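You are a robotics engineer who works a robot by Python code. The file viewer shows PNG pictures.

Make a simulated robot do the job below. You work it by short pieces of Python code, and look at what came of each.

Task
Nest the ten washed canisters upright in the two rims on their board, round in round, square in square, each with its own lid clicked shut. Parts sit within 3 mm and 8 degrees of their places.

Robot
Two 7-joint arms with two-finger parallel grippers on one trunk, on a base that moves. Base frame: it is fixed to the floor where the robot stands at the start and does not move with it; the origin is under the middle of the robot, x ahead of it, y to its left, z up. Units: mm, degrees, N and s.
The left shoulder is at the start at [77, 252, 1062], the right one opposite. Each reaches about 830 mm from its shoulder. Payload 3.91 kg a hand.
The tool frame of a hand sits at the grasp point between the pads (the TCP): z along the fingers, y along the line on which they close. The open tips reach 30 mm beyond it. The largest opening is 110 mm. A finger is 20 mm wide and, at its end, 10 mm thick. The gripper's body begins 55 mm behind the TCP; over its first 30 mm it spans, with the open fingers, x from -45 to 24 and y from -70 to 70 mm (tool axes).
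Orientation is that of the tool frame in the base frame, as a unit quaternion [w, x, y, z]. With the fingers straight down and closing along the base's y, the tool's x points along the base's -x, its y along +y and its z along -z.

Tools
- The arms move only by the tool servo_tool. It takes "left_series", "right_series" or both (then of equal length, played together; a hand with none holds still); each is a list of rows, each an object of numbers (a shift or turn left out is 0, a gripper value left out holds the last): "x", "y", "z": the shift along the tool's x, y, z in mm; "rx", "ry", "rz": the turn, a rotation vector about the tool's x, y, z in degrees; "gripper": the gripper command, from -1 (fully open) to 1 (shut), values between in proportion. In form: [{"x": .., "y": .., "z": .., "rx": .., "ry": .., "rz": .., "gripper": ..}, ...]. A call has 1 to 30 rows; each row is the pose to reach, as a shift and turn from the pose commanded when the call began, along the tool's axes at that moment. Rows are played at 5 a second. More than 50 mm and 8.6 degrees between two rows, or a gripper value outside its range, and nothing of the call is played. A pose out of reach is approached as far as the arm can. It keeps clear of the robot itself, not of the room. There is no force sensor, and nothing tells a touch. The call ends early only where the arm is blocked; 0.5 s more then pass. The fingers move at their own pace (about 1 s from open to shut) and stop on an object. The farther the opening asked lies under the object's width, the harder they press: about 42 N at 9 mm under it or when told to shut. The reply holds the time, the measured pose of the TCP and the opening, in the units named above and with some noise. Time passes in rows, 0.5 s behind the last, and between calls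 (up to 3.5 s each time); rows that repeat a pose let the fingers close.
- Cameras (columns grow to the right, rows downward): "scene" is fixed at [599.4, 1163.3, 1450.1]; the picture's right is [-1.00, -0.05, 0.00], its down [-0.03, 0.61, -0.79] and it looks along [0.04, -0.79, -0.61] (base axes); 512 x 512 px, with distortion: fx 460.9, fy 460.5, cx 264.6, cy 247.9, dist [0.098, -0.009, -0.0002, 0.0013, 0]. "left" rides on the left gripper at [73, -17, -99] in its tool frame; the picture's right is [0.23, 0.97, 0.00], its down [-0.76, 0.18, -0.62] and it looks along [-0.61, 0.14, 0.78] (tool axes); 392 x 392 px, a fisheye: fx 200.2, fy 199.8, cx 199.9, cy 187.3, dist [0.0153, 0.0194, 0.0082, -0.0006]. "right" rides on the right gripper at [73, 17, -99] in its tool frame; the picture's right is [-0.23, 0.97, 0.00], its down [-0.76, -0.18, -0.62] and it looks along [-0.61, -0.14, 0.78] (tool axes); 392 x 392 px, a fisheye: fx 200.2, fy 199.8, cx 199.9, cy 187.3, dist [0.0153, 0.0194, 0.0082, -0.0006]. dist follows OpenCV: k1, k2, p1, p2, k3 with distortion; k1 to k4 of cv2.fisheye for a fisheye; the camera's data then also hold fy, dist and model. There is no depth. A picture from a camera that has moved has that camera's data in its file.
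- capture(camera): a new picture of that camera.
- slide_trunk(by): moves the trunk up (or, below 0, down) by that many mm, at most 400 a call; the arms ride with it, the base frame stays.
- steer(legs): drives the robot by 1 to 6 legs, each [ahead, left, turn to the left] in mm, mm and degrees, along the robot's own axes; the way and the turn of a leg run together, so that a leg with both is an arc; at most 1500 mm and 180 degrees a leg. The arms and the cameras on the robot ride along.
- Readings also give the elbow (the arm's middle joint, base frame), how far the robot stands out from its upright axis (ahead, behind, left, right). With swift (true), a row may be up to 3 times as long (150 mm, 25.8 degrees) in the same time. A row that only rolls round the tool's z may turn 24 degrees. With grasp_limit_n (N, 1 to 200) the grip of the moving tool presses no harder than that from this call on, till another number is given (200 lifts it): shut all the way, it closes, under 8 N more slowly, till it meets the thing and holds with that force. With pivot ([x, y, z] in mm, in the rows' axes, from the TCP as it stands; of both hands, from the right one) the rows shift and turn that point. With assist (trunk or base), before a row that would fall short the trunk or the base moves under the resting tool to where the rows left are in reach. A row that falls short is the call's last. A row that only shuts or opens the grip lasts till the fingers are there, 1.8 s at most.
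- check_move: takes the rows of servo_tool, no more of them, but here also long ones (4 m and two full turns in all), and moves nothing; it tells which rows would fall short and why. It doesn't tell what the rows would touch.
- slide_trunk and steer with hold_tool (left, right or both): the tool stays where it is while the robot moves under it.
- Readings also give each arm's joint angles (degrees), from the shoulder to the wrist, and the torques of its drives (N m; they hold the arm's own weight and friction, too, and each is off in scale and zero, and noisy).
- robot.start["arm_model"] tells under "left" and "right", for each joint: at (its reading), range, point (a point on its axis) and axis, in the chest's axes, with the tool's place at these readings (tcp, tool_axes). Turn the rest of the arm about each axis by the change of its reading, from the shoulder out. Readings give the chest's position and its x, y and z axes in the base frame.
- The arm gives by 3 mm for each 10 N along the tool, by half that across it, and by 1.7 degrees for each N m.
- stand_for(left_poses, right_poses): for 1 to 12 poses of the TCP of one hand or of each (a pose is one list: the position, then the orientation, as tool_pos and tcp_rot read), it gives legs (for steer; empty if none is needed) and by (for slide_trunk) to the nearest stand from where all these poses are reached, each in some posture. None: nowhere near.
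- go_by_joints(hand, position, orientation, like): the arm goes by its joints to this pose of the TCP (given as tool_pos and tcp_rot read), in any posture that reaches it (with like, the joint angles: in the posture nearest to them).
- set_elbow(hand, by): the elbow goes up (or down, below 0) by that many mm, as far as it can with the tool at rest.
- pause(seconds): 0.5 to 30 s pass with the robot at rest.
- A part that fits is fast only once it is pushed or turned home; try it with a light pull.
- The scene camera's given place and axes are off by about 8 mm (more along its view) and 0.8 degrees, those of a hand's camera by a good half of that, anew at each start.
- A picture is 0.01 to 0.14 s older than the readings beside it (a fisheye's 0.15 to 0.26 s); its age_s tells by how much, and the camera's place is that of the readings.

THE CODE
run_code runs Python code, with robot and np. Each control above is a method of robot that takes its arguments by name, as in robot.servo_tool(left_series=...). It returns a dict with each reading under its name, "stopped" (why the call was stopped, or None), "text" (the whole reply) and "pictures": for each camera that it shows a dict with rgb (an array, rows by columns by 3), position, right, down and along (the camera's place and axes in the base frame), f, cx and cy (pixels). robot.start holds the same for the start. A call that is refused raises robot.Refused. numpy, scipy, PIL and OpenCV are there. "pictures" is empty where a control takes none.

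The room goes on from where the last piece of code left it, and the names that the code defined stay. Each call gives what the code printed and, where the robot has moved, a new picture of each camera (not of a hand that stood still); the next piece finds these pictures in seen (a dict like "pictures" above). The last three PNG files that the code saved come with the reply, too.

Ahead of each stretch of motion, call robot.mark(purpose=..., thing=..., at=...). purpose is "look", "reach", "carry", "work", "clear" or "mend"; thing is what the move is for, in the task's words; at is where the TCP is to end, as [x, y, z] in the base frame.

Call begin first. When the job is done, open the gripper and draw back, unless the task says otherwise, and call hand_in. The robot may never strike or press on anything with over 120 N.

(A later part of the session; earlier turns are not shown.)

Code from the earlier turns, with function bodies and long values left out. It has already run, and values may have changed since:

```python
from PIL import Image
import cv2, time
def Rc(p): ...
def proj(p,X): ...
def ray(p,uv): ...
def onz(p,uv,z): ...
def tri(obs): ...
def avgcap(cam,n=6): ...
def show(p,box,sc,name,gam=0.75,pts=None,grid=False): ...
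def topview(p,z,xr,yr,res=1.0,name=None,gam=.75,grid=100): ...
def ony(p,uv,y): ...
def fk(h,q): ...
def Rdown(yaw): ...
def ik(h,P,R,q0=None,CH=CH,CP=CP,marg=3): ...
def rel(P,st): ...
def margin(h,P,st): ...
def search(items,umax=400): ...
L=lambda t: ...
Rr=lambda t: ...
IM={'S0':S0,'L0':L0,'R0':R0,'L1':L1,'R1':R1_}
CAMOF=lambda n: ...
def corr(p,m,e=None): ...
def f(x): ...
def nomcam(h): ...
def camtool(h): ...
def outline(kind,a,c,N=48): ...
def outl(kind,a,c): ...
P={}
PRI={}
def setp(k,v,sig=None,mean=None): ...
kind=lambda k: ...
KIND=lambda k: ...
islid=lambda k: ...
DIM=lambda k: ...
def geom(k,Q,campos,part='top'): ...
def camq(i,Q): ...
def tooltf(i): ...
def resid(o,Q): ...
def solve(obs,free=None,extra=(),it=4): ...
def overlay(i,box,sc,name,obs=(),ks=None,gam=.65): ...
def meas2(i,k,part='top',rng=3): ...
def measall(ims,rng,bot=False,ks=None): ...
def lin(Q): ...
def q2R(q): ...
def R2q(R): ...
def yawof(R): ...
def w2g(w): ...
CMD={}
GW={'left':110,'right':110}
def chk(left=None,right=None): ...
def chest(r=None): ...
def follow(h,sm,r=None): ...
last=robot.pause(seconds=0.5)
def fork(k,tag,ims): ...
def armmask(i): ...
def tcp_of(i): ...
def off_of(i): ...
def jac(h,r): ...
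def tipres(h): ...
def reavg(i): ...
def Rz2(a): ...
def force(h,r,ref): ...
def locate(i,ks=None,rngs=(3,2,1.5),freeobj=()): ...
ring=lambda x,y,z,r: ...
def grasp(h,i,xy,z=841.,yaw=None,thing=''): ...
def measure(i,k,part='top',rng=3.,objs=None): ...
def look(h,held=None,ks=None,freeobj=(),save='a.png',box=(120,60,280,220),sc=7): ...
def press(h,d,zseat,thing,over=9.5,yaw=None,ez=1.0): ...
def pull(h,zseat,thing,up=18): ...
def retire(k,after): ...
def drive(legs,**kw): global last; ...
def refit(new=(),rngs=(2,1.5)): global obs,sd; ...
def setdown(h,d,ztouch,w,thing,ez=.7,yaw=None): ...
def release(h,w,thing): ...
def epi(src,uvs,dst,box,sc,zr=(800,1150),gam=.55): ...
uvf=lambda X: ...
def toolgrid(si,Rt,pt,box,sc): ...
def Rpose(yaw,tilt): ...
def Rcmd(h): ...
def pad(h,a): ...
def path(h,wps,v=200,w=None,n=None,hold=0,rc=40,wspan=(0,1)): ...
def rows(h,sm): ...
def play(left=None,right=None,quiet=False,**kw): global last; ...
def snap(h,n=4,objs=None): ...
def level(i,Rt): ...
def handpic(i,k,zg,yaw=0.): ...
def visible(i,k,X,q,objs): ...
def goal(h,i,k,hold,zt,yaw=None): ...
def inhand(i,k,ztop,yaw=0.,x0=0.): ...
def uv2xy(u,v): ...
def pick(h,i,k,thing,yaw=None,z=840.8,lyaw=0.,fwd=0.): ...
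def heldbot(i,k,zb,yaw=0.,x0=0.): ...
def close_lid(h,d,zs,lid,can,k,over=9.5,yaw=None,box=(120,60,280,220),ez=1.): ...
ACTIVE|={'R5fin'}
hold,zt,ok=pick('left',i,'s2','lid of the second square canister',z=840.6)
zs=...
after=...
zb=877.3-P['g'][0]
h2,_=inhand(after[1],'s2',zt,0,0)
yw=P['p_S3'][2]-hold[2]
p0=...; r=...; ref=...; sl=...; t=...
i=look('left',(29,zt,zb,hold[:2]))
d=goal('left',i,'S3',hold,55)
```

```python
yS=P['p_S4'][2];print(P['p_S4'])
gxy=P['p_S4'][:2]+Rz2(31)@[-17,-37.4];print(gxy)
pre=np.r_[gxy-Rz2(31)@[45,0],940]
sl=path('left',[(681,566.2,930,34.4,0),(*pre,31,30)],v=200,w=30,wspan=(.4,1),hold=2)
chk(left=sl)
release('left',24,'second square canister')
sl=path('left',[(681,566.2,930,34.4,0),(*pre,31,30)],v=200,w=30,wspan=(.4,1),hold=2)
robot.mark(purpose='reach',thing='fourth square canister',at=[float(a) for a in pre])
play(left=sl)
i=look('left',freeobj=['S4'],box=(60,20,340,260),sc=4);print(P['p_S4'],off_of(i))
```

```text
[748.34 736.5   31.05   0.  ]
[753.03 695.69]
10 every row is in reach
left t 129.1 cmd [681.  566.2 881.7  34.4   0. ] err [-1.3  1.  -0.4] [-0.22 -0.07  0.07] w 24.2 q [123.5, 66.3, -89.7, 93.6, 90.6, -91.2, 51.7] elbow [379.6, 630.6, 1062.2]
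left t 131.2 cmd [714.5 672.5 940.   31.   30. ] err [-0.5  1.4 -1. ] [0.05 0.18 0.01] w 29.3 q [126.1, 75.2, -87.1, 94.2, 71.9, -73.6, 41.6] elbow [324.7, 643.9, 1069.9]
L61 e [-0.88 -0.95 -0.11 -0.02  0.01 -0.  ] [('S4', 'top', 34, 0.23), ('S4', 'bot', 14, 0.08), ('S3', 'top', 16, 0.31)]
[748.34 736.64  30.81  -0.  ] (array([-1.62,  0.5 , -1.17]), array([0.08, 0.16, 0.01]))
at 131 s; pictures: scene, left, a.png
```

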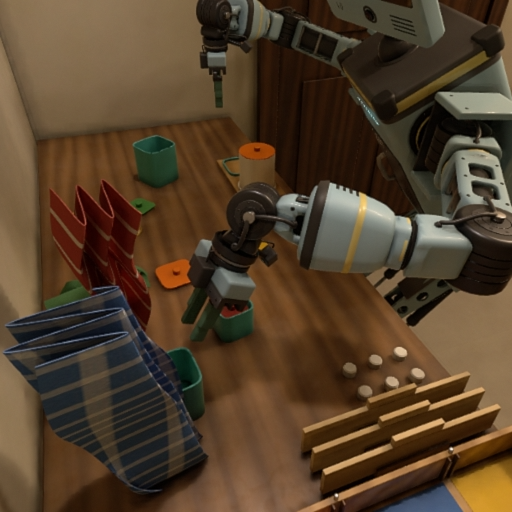

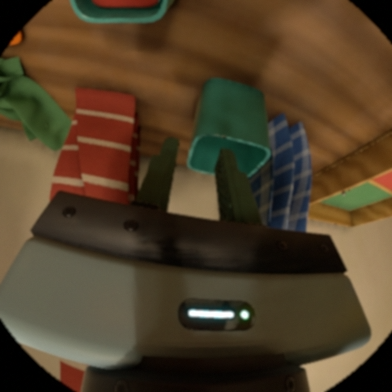

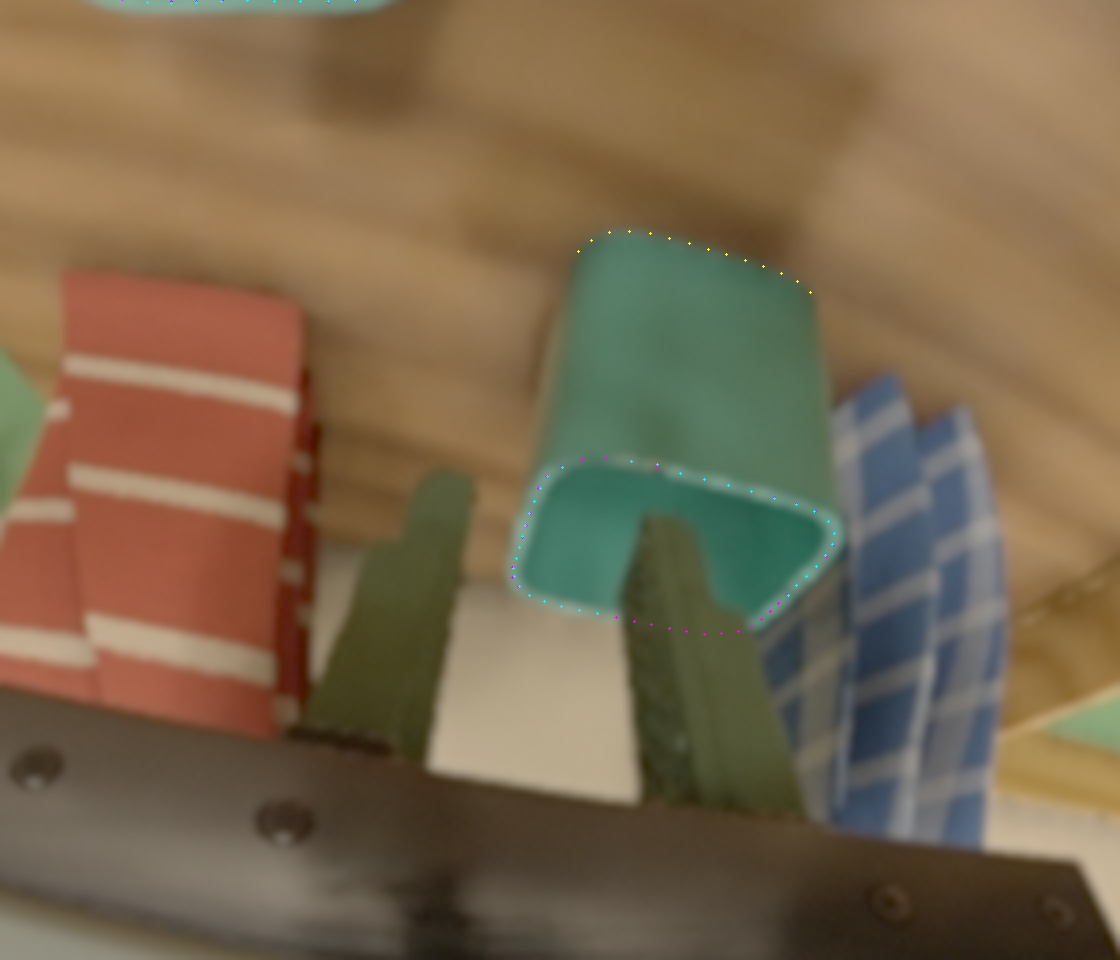

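```python
e,_=off_of(i)
gxy=P['p_S4'][:2]+Rz2(30.9)@[-17,-37.4]-e[:2]
w1=np.r_[gxy-Rz2(31)@[18,0],922]
sl=path('left',[(*w1,30.9,30),(*gxy,891,30.9,30)],v=110,rc=15);sl+=[(sl[-1][0],GW['left']),(sl[-1][0],0)]
robot.mark(purpose='reach',thing='fourth square canister',at=[float(gxy[0]),float(gxy[1]),890.])
ref=last;r=play(left=sl);print(force('left',r,ref))
i=look('left',freeobj=['S4'],box=(60,20,340,260),sc=4);print(P['p_S4'],off_of(i))
```

```text
left t 133.2 cmd [754.6 695.3 891.   30.9  30. ] err [-1.1  1.  -1.6] [-0.09  0.26  0.09] w 3.1 q [124.5, 68.8, -92.7, 81.9, 72.8, -64.8, 38.1] elbow [363.7, 630.6, 1058.0]
[ 1.35 -0.38 -2.89]
L62 e [ 0.   -0.   -0.42  0.    0.01  0.02] [('S4', 'top', 19, 0.32), ('S4', 'bot', 16, 0.19)]
[747.03 738.32  32.44   0.  ] (array([-1.59,  2.18, -1.86]), array([-0.04,  0.21,  0.15]))
at 133 s; pictures: scene, left, a.png
```

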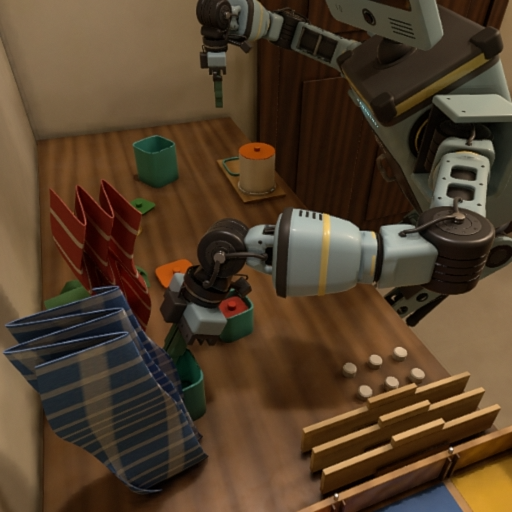

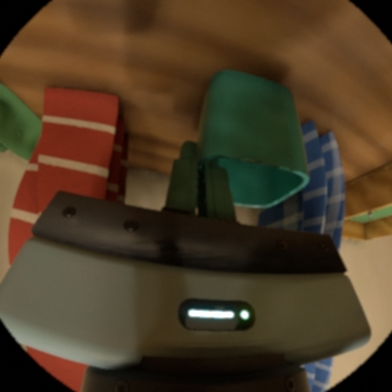

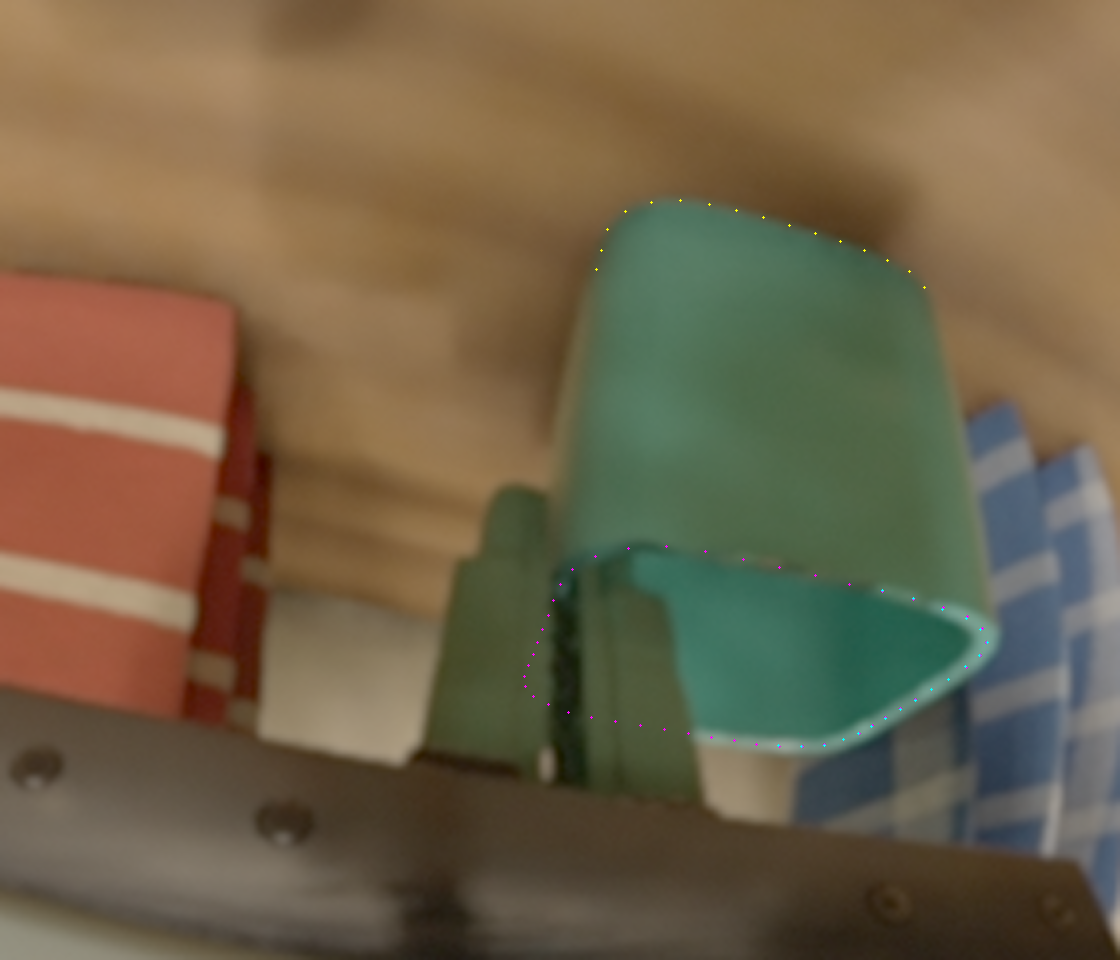

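```python
p0=CMD['left'][0].copy();c0=P['p_S4'][:2].copy();o4=p0[:2]-c0
def T4(u,v,dz):return (*(np.array(uv2xy(u,v))[:2]+o4),891+dz,30.9,30)
print(uv2xy(987,357),c0)
wp=[T4(984,356,10),T4(905,343,22),T4(850,332,92),T4(735,165,92),T4(729,149,8)]
sl=path('left',wp,v=200,rc=35,hold=1);chk(left=sl);print(np.round([a for a,_ in sl]))
```

```text
[747.52 736.77] [747.03 738.32]
15 every row is in reach
[[749. 690. 901.  31.  30.]
 [725. 673. 906.  31.  30.]
 [694. 652. 915.  31.  30.]
 [670. 635. 939.  31.  30.]
 [650. 619. 968.  31.  30.]
 [637. 587. 983.  31.  30.]
 [630. 549. 983.  31.  30.]
 [623. 511. 983.  31.  30.]
 [617. 473. 983.  31.  30.]
 [610. 435. 981.  31.  30.]
 [607. 409. 956.  31.  30.]
 [607. 402. 924.  31.  30.]
 [607. 398. 905.  31.  30.]
 [608. 397. 899.  31.  30.]
 [608. 397. 899.  31.  30.]]
at 133 s; pictures: scene
```

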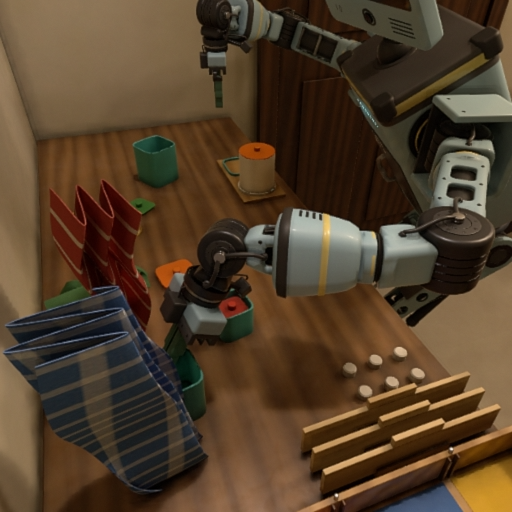

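```python
robot.mark(purpose='carry',thing='fourth square canister',at=[608.,397.,891.])
ref=last;r=play(left=sl);print(force('left',r,ref))
iL=snap('left');ks=snap('scene')
a=show(IM[iL],(120,20,340,240),4.5,'a.png',.6)
```

```text
left t 136.5 cmd [607.6 397.  899.   30.9  30. ] err [ 0.8  0.4 -2.6] [-0.09  0.26  0.09] w 3.1 q [123.6, 63.9, -90.9, 143.1, 61.0, -94.7, 98.8] elbow [387.9, 624.9, 1062.0]
[ 0.11 -1.8   7.89]
at 137 s; pictures: scene, left, a.png
```

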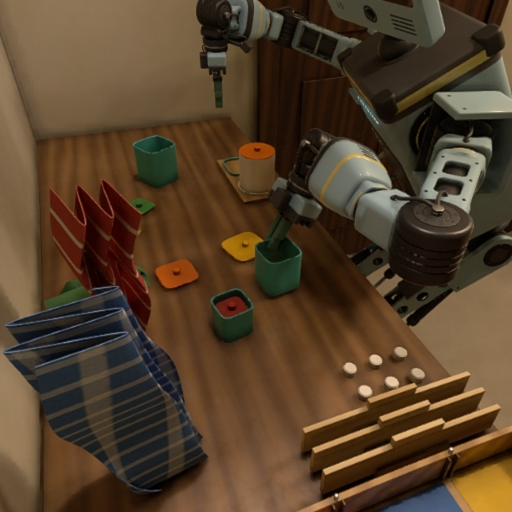

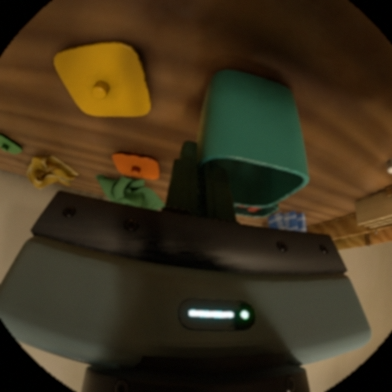

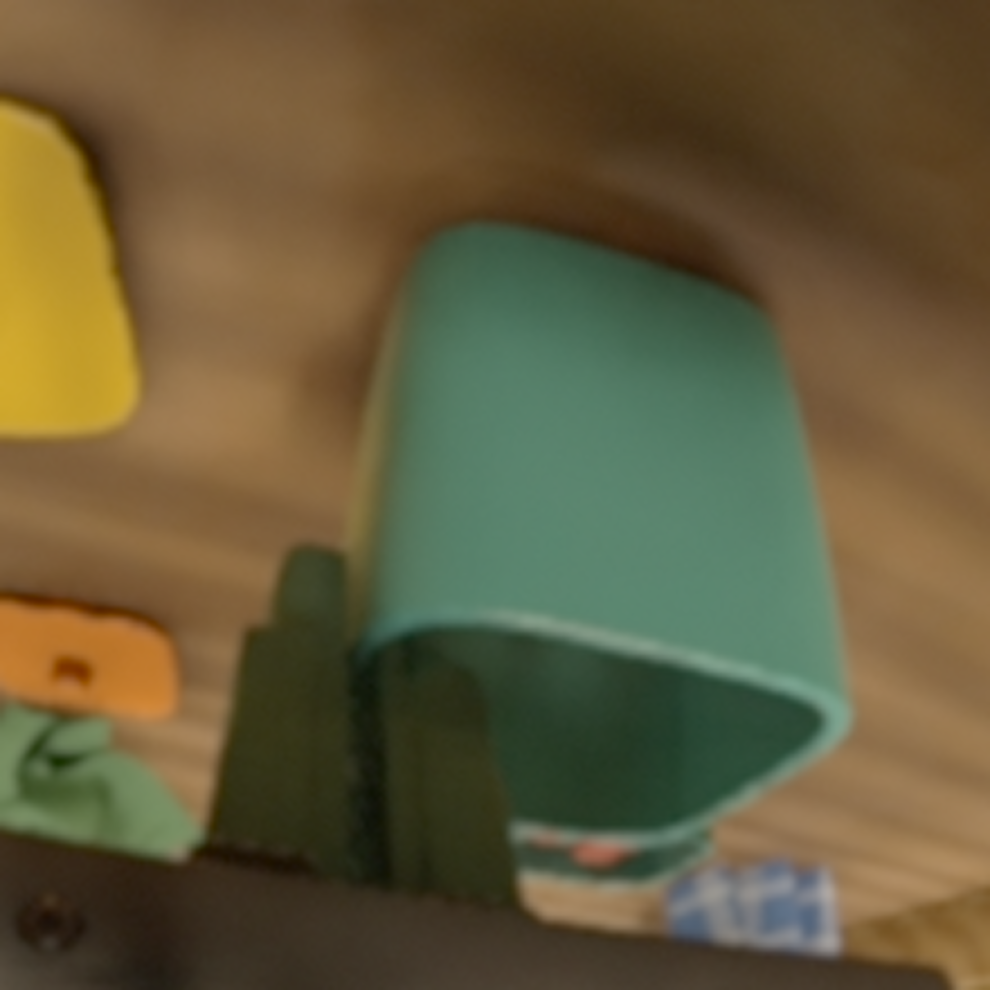

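```python
print([k for k in IM])
ims=[]
for k in IM:
    if k[0]=='L' and not k.endswith('h'):
        q=IM[k];print(k,np.round(q['position']),np.round(q['along'],2),end=' | ')
st=robot.start['pictures']
a=np.hstack([show(st['left'],(0,0,392,392),1.6,None,.5),show(IM[iL],(0,0,392,392),1.6,None,.5)])
b=np.hstack([show(IM['L61'],(0,0,392,392),1.6,None,.5),show(IM['L59'],(0,0,392,392),1.6,None,.5)])
Image.fromarray(np.vstack([a,b])).save('a.png')
print(last['text'])
```

```text
['S0', 'L0', 'R0', 'L1', 'R1', 'S2', 'L4', 'R4', 'S3', 'L5', 'L6', 'S4', 'L5h', 'L6h', 'L7', 'S5', 'L8', 'S6', 'L9', 'S7', 'L10', 'S8', 'L11', 'L12', 'L13', 'S9', 'L14', 'L15', 'L14h', 'L15h', 'L16', 'L17', 'L18', 'S10', 'L19', 'L19h', 'L17h', 'L9h', 'L20', 'L21', 'L22', 'L23', 'L23h', 'L24', 'L25', 'L26', 'S11', 'L26h', 'L27', 'L28', 'L29', 'L30', 'L31', 'L31h', 'L32', 'L32h', 'L33', 'L34', 'S12', 'L34h', 'L35', 'L35h', 'L36', 'L37', 'L38', 'L39', 'L39h', 'L40', 'L41', 'L42', 'S13', 'L42h', 'L43', 'L43h', 'R5', 'S14', 'L44', 'R6', 'S15', 'L45', 'S16', 'L46', 'L46h', 'L47', 'L47h', 'L48', 'L49', 'S17', 'L49h', 'L50', 'L51', 'L52', 'L53', 'L54', 'L54h', 'L55', 'L56', 'L57', 'S18', 'L57h', 'L58', 'L59', 'L60', 'L61', 'L62', 'L63', 'S19']
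L0 [ 452.  184. 1099.] [ 0.61  0.14 -0.78] | L1 [ 644.  304. 1098.] [ 0.57  0.24 -0.78] | L4 [534. 121. 974.] [ 0.57  0.25 -0.78] | L5 [535. 121. 938.] [ 0.57  0.24 -0.78] | L6 [ 477.  658. 1023.] [ 0.23  0.58 -0.78] | L7 [480. 661. 966.] [ 0.23  0.58 -0.78] | L8 [477. 660. 956.] [ 0.23  0.58 -0.78] | L9 [479. 661. 981.] [ 0.23  0.58 -0.78] | L10 [ 674.  189. 1023.] [ 0.57  0.25 -0.78] | L11 [673. 190. 965.] [ 0.58  0.24 -0.78] | L12 [676. 189. 960.] [ 0.58  0.24 -0.78] | L13 [775. 292. 972.] [ 0.57  0.24 -0.78] | L14 [775. 293. 940.] [ 0.57  0.24 -0.78] | L15 [ 673.  190. 1014.] [ 0.57  0.24 -0.78] | L16 [672. 191. 987.] [ 0.57  0.24 -0.78] | L17 [672. 189. 976.] [ 0.58  0.24 -0.78] | L18 [672. 189. 994.] [ 0.57  0.24 -0.78] | L19 [ 447.  303. 1054.] [ 0.57  0.24 -0.78] | L20 [447. 303. 987.] [ 0.57  0.24 -0.78] | L21 [447. 302. 980.] [ 0.57  0.24 -0.78] | L22 [542. 713. 973.] [ 0.38  0.5  -0.78] | L23 [542. 711. 940.] [ 0.38  0.49 -0.78] | L24 [ 447.  302. 1009.] [ 0.57  0.24 -0.79] | L25 [447. 302. 998.] [ 0.57  0.24 -0.78] | L26 [ 448.  302. 1015.] [ 0.57  0.24 -0.78] | L27 [ 745.  100. 1097.] [ 0.57  0.25 -0.78] | L28 [ 746.  100. 1005.] [ 0.57  0.24 -0.78] | L29 [ 746.  101. 1002.] [ 0.57  0.24 -0.78] | L30 [677. 547. 942.] [ 0.72  0.48 -0.5 ] | L31 [692. 553. 908.] [ 0.72  0.48 -0.5 ] | L32 [706.  94. 995.] [ 0.82  0.28 -0.5 ] | L33 [704.  92. 984.] [ 0.83  0.29 -0.49] | L34 [ 705.   93. 1002.] [ 0.82  0.29 -0.5 ] | L35 [ 412.  575. 1100.] [ 0.79  0.36 -0.5 ] | L36 [414. 572. 992.] [ 0.79  0.36 -0.5 ] | L37 [414. 573. 990.] [ 0.79  0.36 -0.5 ] | L38 [436. 435. 972.] [ 0.57  0.24 -0.79] | L39 [439. 433. 943.] [ 0.57  0.24 -0.78] | L40 [ 452.  584. 1051.] [ 0.55  0.29 -0.78] | L41 [ 454.  583. 1040.] [ 0.55  0.29 -0.78] | L42 [ 455.  583. 1056.] [ 0.55  0.29 -0.78]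 | L43 [ 602.   34. 1071.] [ 0.59  0.19 -0.78] | L44 [ 603.   35. 1052.] [ 0.59  0.19 -0.78] | L45 [560. 441. 972.] [ 0.51  0.36 -0.78] | L46 [559. 440. 939.] [ 0.51  0.36 -0.78] | L47 [631. 431. 968.] [ 0.53  0.32 -0.78] | L48 [632. 429. 957.] [ 0.54  0.32 -0.78] | L49 [632. 430. 975.] [ 0.53  0.32 -0.78] | L50 [ 616.  631. 1014.] [ 0.35  0.51 -0.78] | L51 [616. 631. 965.] [ 0.35  0.51 -0.78] | L52 [615. 633. 962.] [ 0.36  0.51 -0.78] | L53 [343. 525. 974.] [ 0.49  0.39 -0.78] | L54 [344. 521. 939.] [ 0.49  0.39 -0.78] | L55 [614. 633. 987.] [ 0.37  0.5  -0.78] | L56 [614. 632. 975.] [ 0.37  0.5  -0.78] | L57 [613. 634. 993.] [ 0.37  0.5  -0.78] | L58 [ 627.  511. 1053.] [ 0.42  0.46 -0.78] | L59 [628. 512. 986.] [ 0.42  0.46 -0.78] | L60 [629. 512. 981.] [ 0.42  0.46 -0.78] | L61 [626. 601. 988.] [ 0.71  0.59 -0.38] | L62 [665. 625. 939.] [ 0.71  0.59 -0.38] | L63 [520. 324. 947.] [ 0.71  0.59 -0.38] | time: 136.5
left_tool_pos: [608.4, 397.4, 896.4]
left_tcp_rot: [0.247, -0.258, 0.931, 0.069]
left_width: 3.1
left_joint angles: [123.6, 63.9, -90.9, 143.1, 61.0, -94.7, 98.8]
left_joint torques: [11.71, 0.19, 6.56, 0.22, -0.53, -0.02, 0.13]
left_elbow: [387.9, 624.9, 1062.0]
right_tool_pos: [802.0, -153.3, 1000.0]
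right_tcp_rot: [0.0, -0.088, 0.996, -0.001]
right_width: 109.8
right_joint angles: [132.8, 52.7, -82.1, 98.6, -81.1, 105.0, -132.6]
right_joint torques: [16.49, -1.72, 8.29, -1.1, -0.13, -0.04, 0.16]
right_elbow: [616.9, -385.4, 1107.7]
left joints allow a turn about the tool's z of: [280.0, -80.0]
trunk travel left (down, up): [-320.0, 194.0]
robot x, y, heading: [238.5, 50.2, 10.3]
stands out: [572.0, 312.0, 600.0, 570.0]
chest position: [296.3, 62.2, 1071.2]
chest axes: [[0.8317, 0.1482, -0.5351], [-0.1754, 0.9845, 0.0], [0.5268, 0.0938, 0.8448]]
at 137 s; pictures: a.png
```

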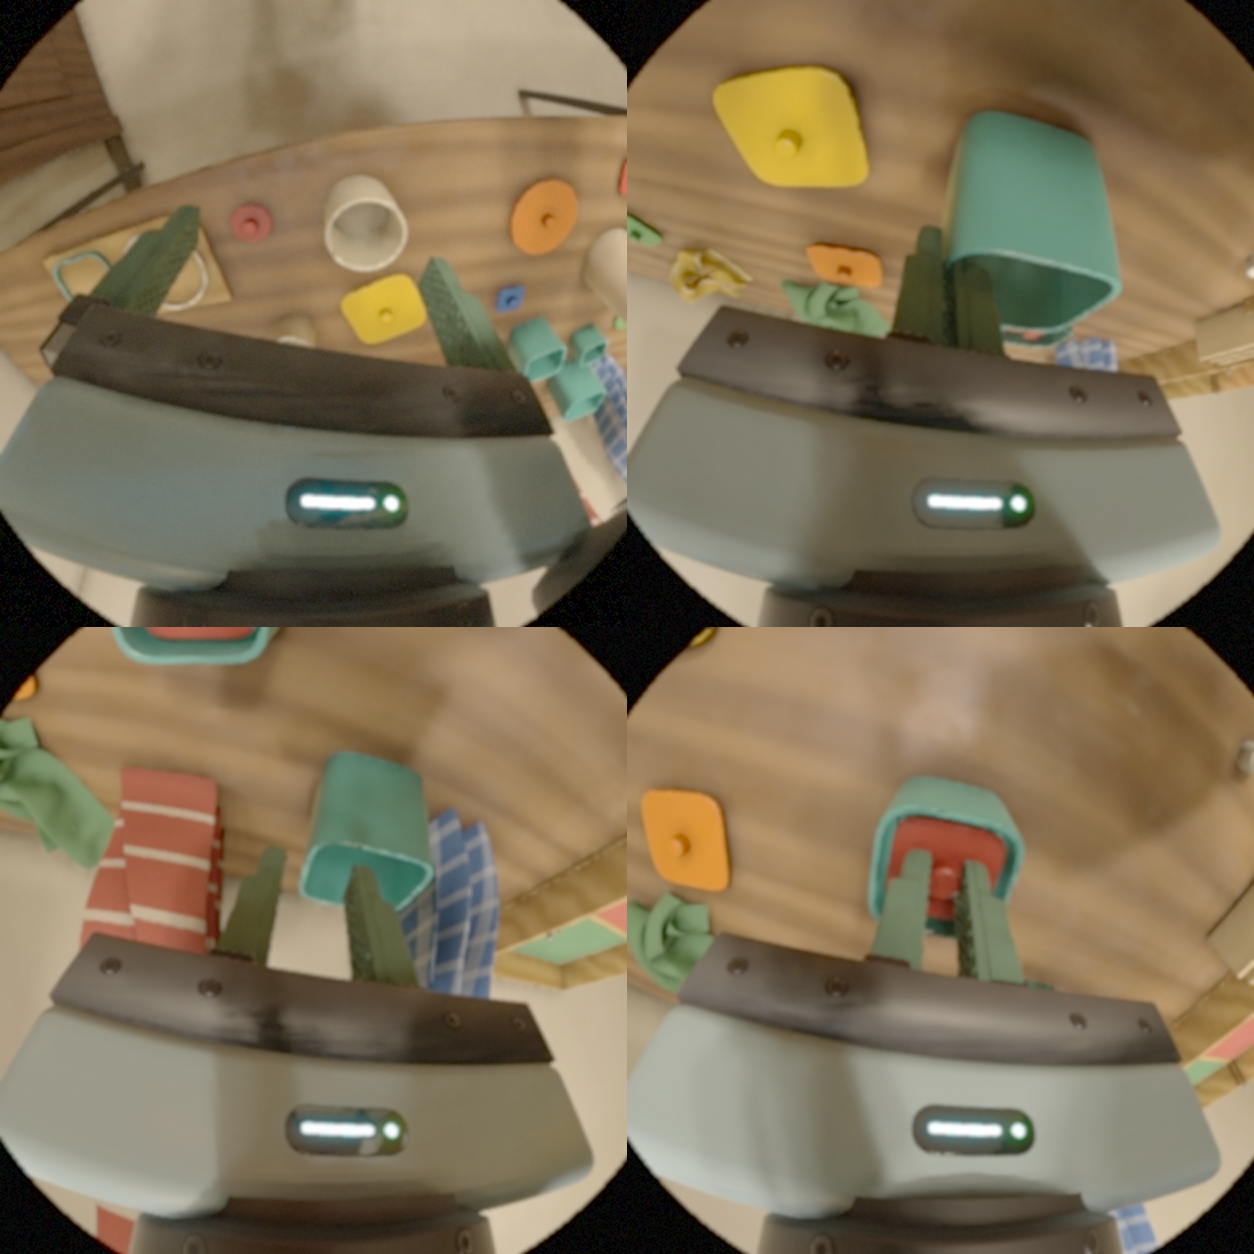

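```python
def pano(k,az=(30,150),el=(-50,25),sc=5):
    q=IM[k];A,E=np.meshgrid(np.radians(np.arange(az[1],az[0],-1/sc)),np.radians(np.arange(el[1],el[0],-1/sc)))
    D=np.stack([np.cos(E)*np.cos(A),np.cos(E)*np.sin(A),np.sin(E)],-1).reshape(-1,3)
    uv=proj(q,q['position']+D*500).reshape(A.shape+(2,)).astype(np.float32);uv[(D@q['along']).reshape(A.shape)<0.02]=-1
    a=cv2.remap((255*(np.clip(q['rgb'],0,255)/255)**.55).astype(np.uint8),uv[...,0],uv[...,1],cv2.INTER_CUBIC)
    for e_ in range(el[0],el[1],10):cv2.line(a,(0,(el[1]-e_)*sc),(12,(el[1]-e_)*sc),(255,0,0),1);cv2.putText(a,str(e_),(14,(el[1]-e_)*sc+4),0,.4,(255,0,0),1)
    for z_ in range(az[0],az[1],10):cv2.putText(a,str(z_),((az[1]-z_)*sc-10,12),0,.4,(255,0,0),1)
    cv2.putText(a,k+str(np.round(q['position'])),(50,40),0,.5,(0,0,255),1)
    return a
Image.fromarray(np.vstack([np.hstack([pano('L61'),pano('L63')]),np.hstack([pano('L35'),pano('L53')]),np.hstack([pano('L6'),pano('L36')])])).save('a.png')
show(IM[ks],(280,330,512,512),4,'b.png',.6,grid=20)
```

```text
at 137 s; pictures: a.png, b.png
```

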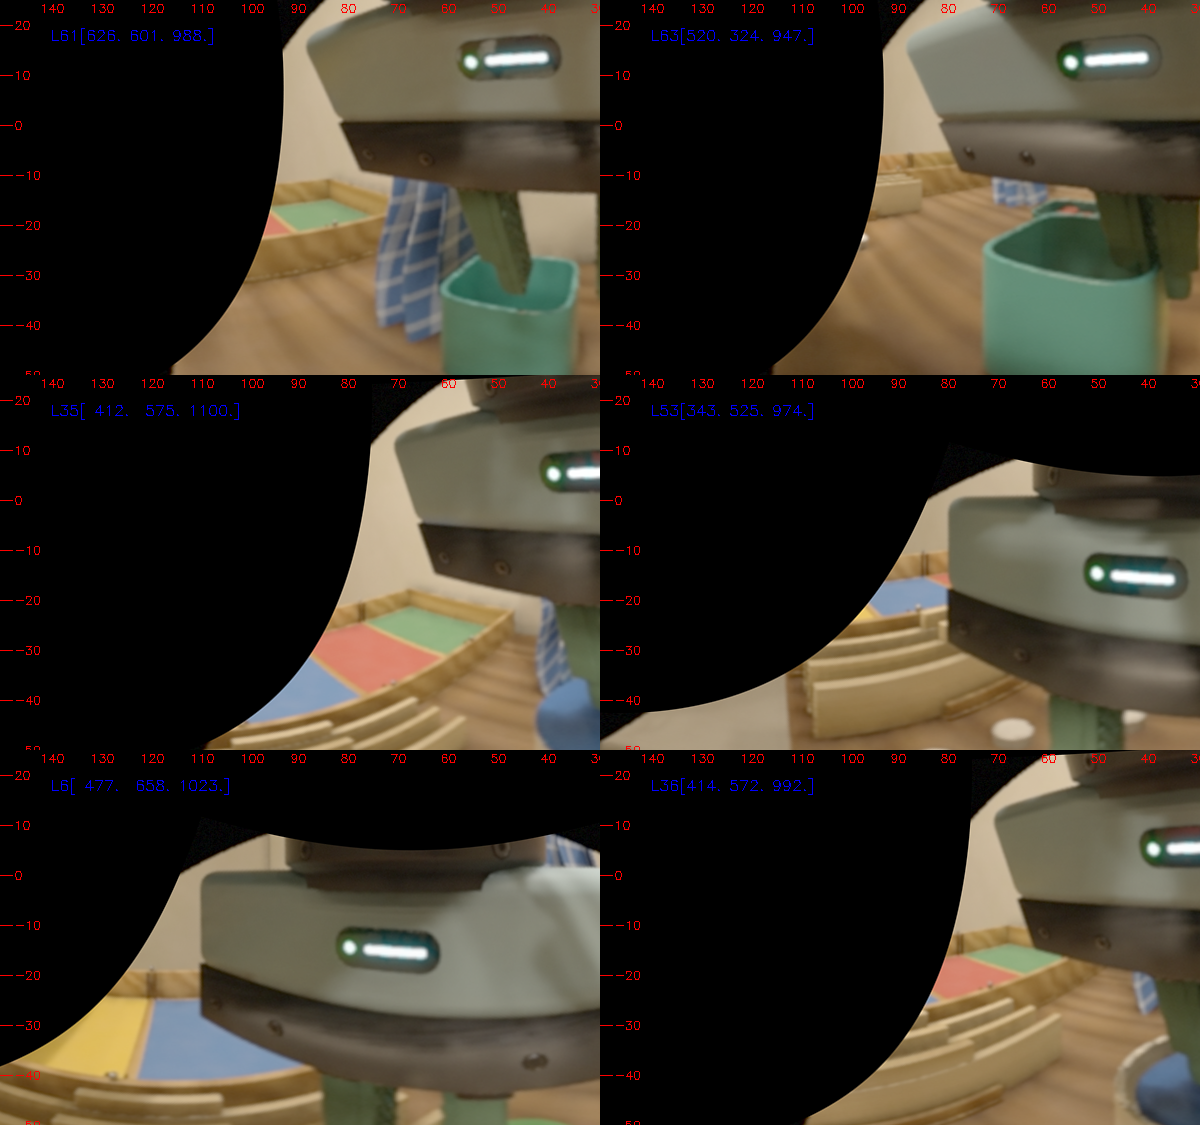

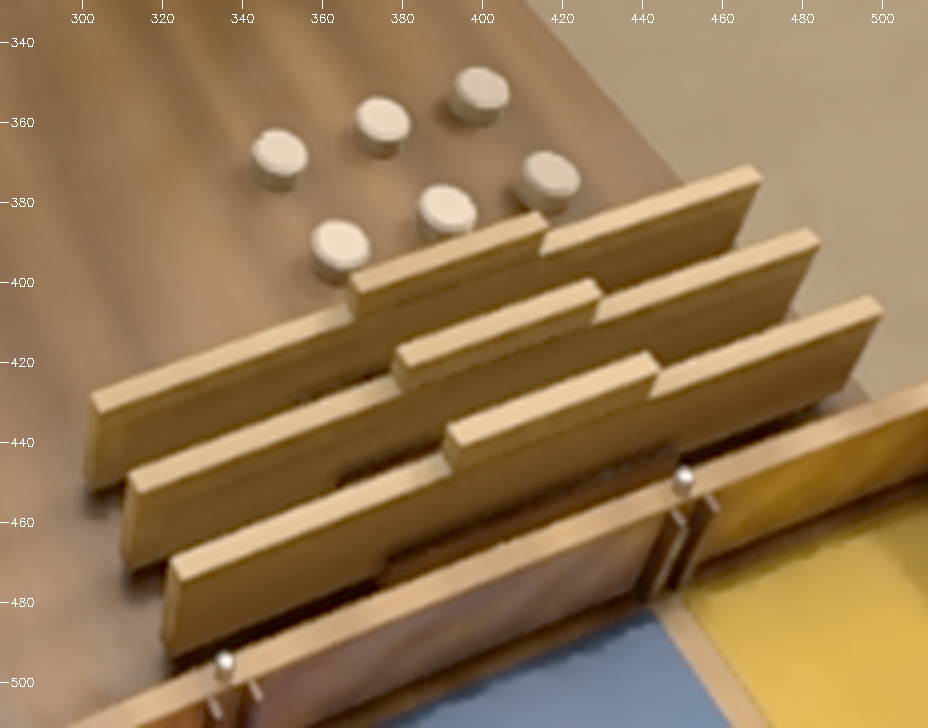

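```python
p0=CMD['left'][0].copy()
robot.mark(purpose='carry',thing='fourth square canister',at=[float(p0[0]),float(p0[1]),889.])
ref=last;r=play(left=[(np.r_[p0[:2],z,30.9,30],None) for z in(895.5,892.5,890.8,890.8)]);print(force('left',r,ref))
```

```text
left t 137.5 cmd [607.6 397.  890.8  30.9  30. ] err [ 0.6  0.5 -1.8] [-0.09  0.26  0.09] w 3.1 q [122.5, 64.0, -91.5, 143.2, 59.5, -94.3, 99.1] elbow [386.8, 626.4, 1060.0]
[-0.84  1.44  1.06]
at 138 s; pictures: scene, left
```

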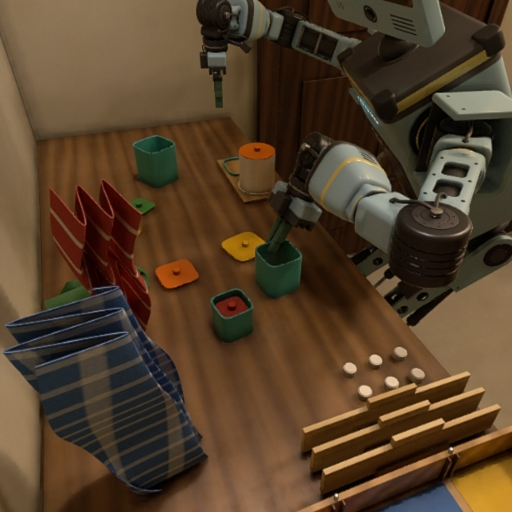

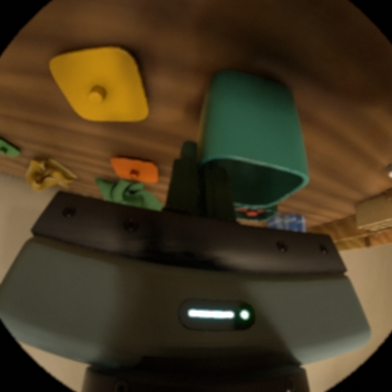

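```python
P['p_S4'][:3]=[748.34,736.6,30.9];retire('S4',['L62','L63','S19'])
setp('p_S4',[601.5,438.5,32.4,0],[5,5,5,.01]);ACTIVE.add('S4')
release('left',22,'fourth square canister')
sl=path('left',[(*(p0[:2]-Rz2(31)@[12,0]),950,30.9,30),(560,515,1020,25,15)],v=250,hold=1);chk(left=sl)
robot.mark(purpose='clear',thing='fourth square canister',at=[560.,515.,1020.])
play(left=sl)
ks=snap('scene');locate(ks,freeobj=['S4'],rngs=(4,3,2));print(P['p_S4'])
i=look('left',freeobj=['S4'],box=(0,0,392,250),sc=3);print(P['p_S4'])
q=camq(ks,P);bx,by,bh=last['robot x, y, heading'];pts=[]
for x,col in((0,(255,255,255)),(50,(255,255,0)),(100,(0,255,0)),(150,(0,255,255)),(200,(255,0,0))):
    X=np.array([[*(np.array([bx,by])+Rz2(bh)@[x,y]),785] for y in range(-150,151,10)]);pts.append((proj(q,X),col))
show(IM[ks],(300,100,512,340),4,'b.png',.5,pts)
```

```text
left t 138.1 cmd [607.6 397.  890.8  30.9  30. ] err [ 0.7  0.5 -1.8] [-0.09  0.26  0.09] w 22.1 q [122.4, 64.0, -91.5, 143.2, 59.5, -94.3, 99.1] elbow [386.8, 626.4, 1060.0]
8 every row is in reach
left t 139.9 cmd [ 560.  515. 1020.   25.   15.] err [-2.8 -0.6 -1.5] [-0.12 -0.09 -0.09] w 22.1 q [136.9, 83.9, -76.1, 127.9, 95.9, -103.4, 58.6] elbow [272.2, 645.4, 1079.4]
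[601.27 438.    32.66   0.  ]
L64 e [ 0.44 -0.9   0.16 -0.09 -0.   -0.02] [('s3', 'top', 28, 0.2), ('S4', 'top', 48, 0.19), ('S4', 'bot', 21, 0.19), ('S3', 'top', 22, 0.13), ('S3', 'bot', 15, 0.11), ('s5', 'top', 48, 0.18), ('s4', 'top', 48, 0.2)]
[601.43 437.9   33.06  -0.  ]
at 140 s; pictures: scene, left, a.png, b.png
```

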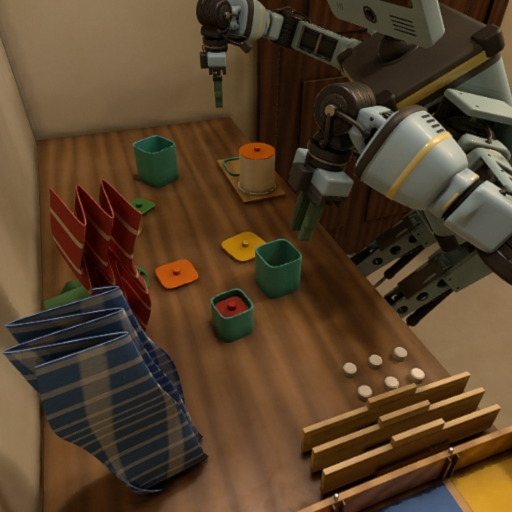

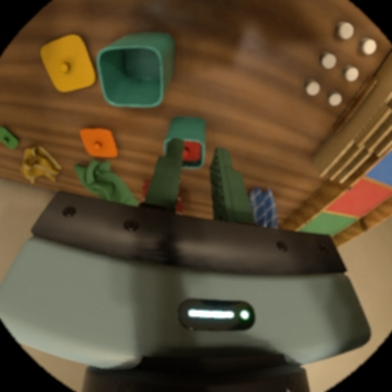

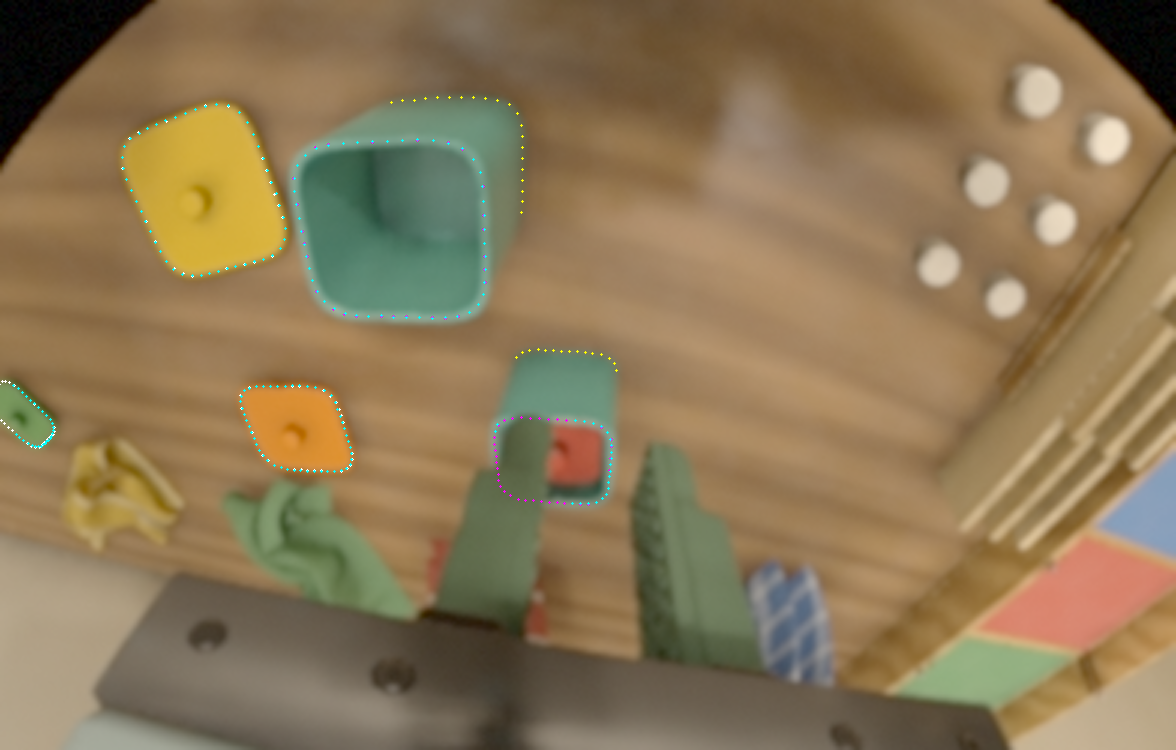

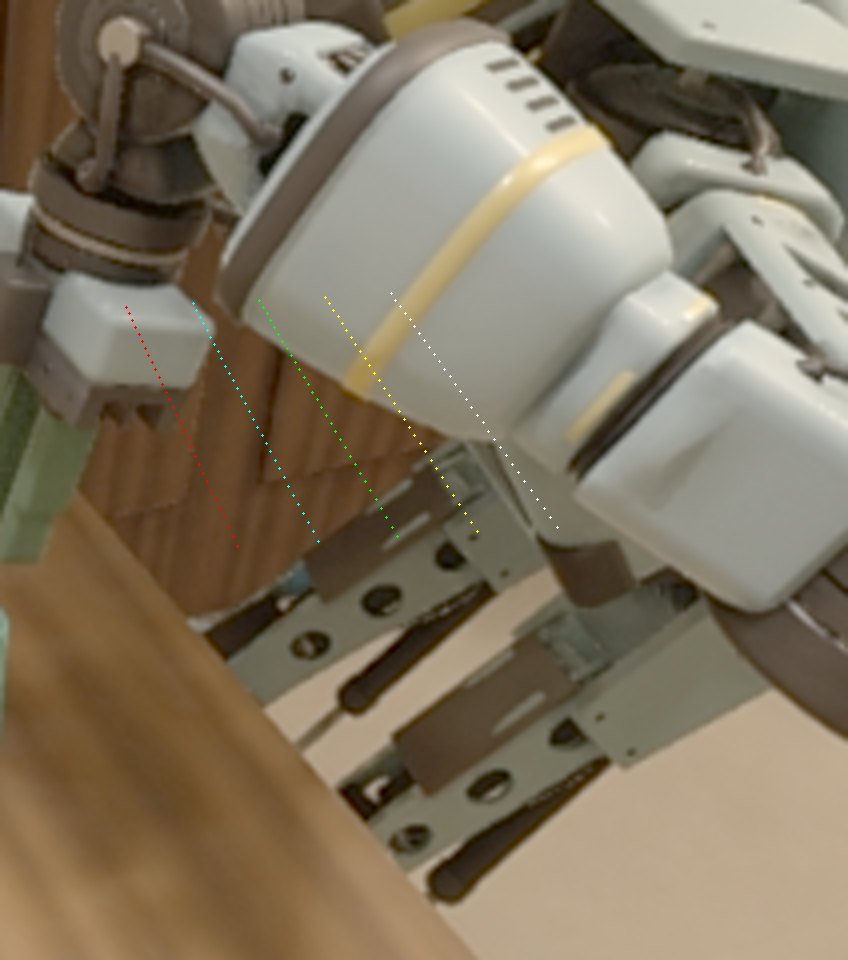

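```python
robot.mark(purpose='reach',thing='green square lid',at=[811.,204.,1000.])
r=drive([[55,275,7.7]])
print(r['text'])
```

```text
drive t 143.0 [228.1, 326.0, 17.9] [281.7, 345.7, 1070.0] None {'left': (array([ 481.3,  831.5, 1019.6]), np.float64(32.88263325761864)), 'right': (array([ 810.6,  201.5, 1000.6]), np.float64(17.84777836561212))} [571.0, 312.0, 649.0, 570.0]
time: 143.0
left_tool_pos: [478.5, 830.9, 1018.1]
left_tcp_rot: [0.126, -0.28, 0.951, 0.036]
left_width: 22.1
left_joint angles: [136.8, 83.8, -76.1, 128.0, 95.8, -103.4, 58.7]
left_joint torques: [8.4, -3.53, 6.24, -1.21, -0.31, 0.09, 0.21]
left_elbow: [177.1, 922.2, 1083.9]
right_tool_pos: [810.2, 201.1, 1000.3]
right_tcp_rot: [0.0, -0.155, 0.988, 0.0]
right_width: 109.8
right_joint angles: [133.0, 52.7, -82.0, 98.5, -81.0, 105.2, -132.6]
right_joint torques: [15.74, -1.53, 8.48, -0.85, -0.04, -0.13, 0.14]
right_elbow: [659.7, -56.4, 1107.3]
trunk travel left (down, up): [-322.0, 192.0]
robot x, y, heading: [228.1, 326.0, 17.9]
stands out: [571.0, 312.0, 649.0, 570.0]
chest position: [281.7, 345.7, 1070.0]
chest axes: [[0.8033, 0.2601, -0.5358], [-0.3079, 0.9514, 0.0002], [0.5098, 0.1648, 0.8444]]
at 143 s; pictures: scene, right, left
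```

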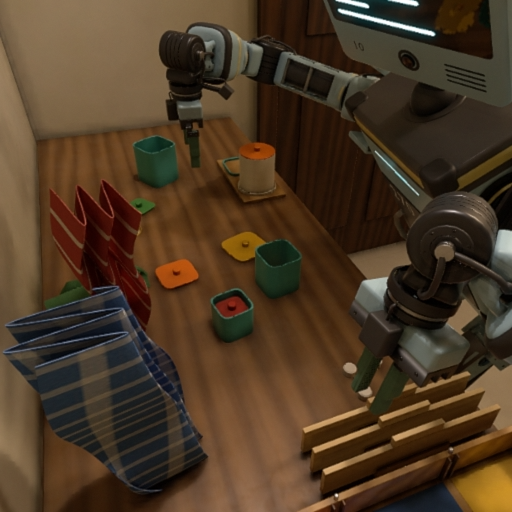

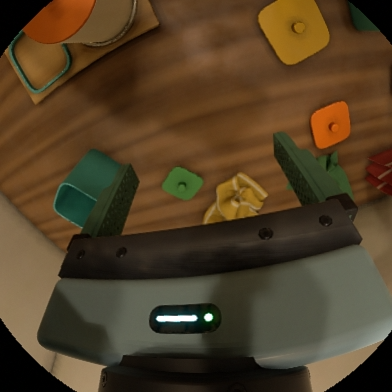

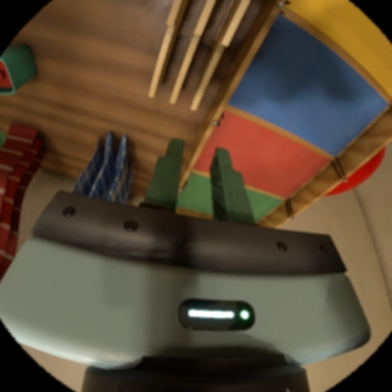

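```python
i=snap('right');reavg(i);PRI['e_'+i][1][:]=[2,2,1,.1,.1,.25]
o,s_=locate(i,rngs=(5,3,2,1.5));print(i,P['e_'+i],[(a['k'],a['part'],len(a['idx']),round(float(np.sqrt(np.mean(resid(a,P)**2))*.6),2)) for a in o])
overlay(i,(0,0,392,260),3.2,'a.png',o,gam=.5);print(off_of(i))
ks=snap('scene');locate(ks);overlay(ks,(110,110,320,360),4,'b.png',gam=.6)
```

```text
R7 [ 1.53  0.92 -0.6  -0.03 -0.05  0.02] [('s3', 'top', 48, 0.22), ('S5', 'top', 24, 0.17), ('S5', 'bot', 10, 0.07), ('s5', 'top', 35, 0.24), ('rimS', 'top', 24, 0.26), ('s4', 'top', 43, 0.16)]
(array([ 2.47,  0.29, -1.22]), array([-0.05, -0.03,  0.04]))
at 143 s; pictures: a.png, b.png
```

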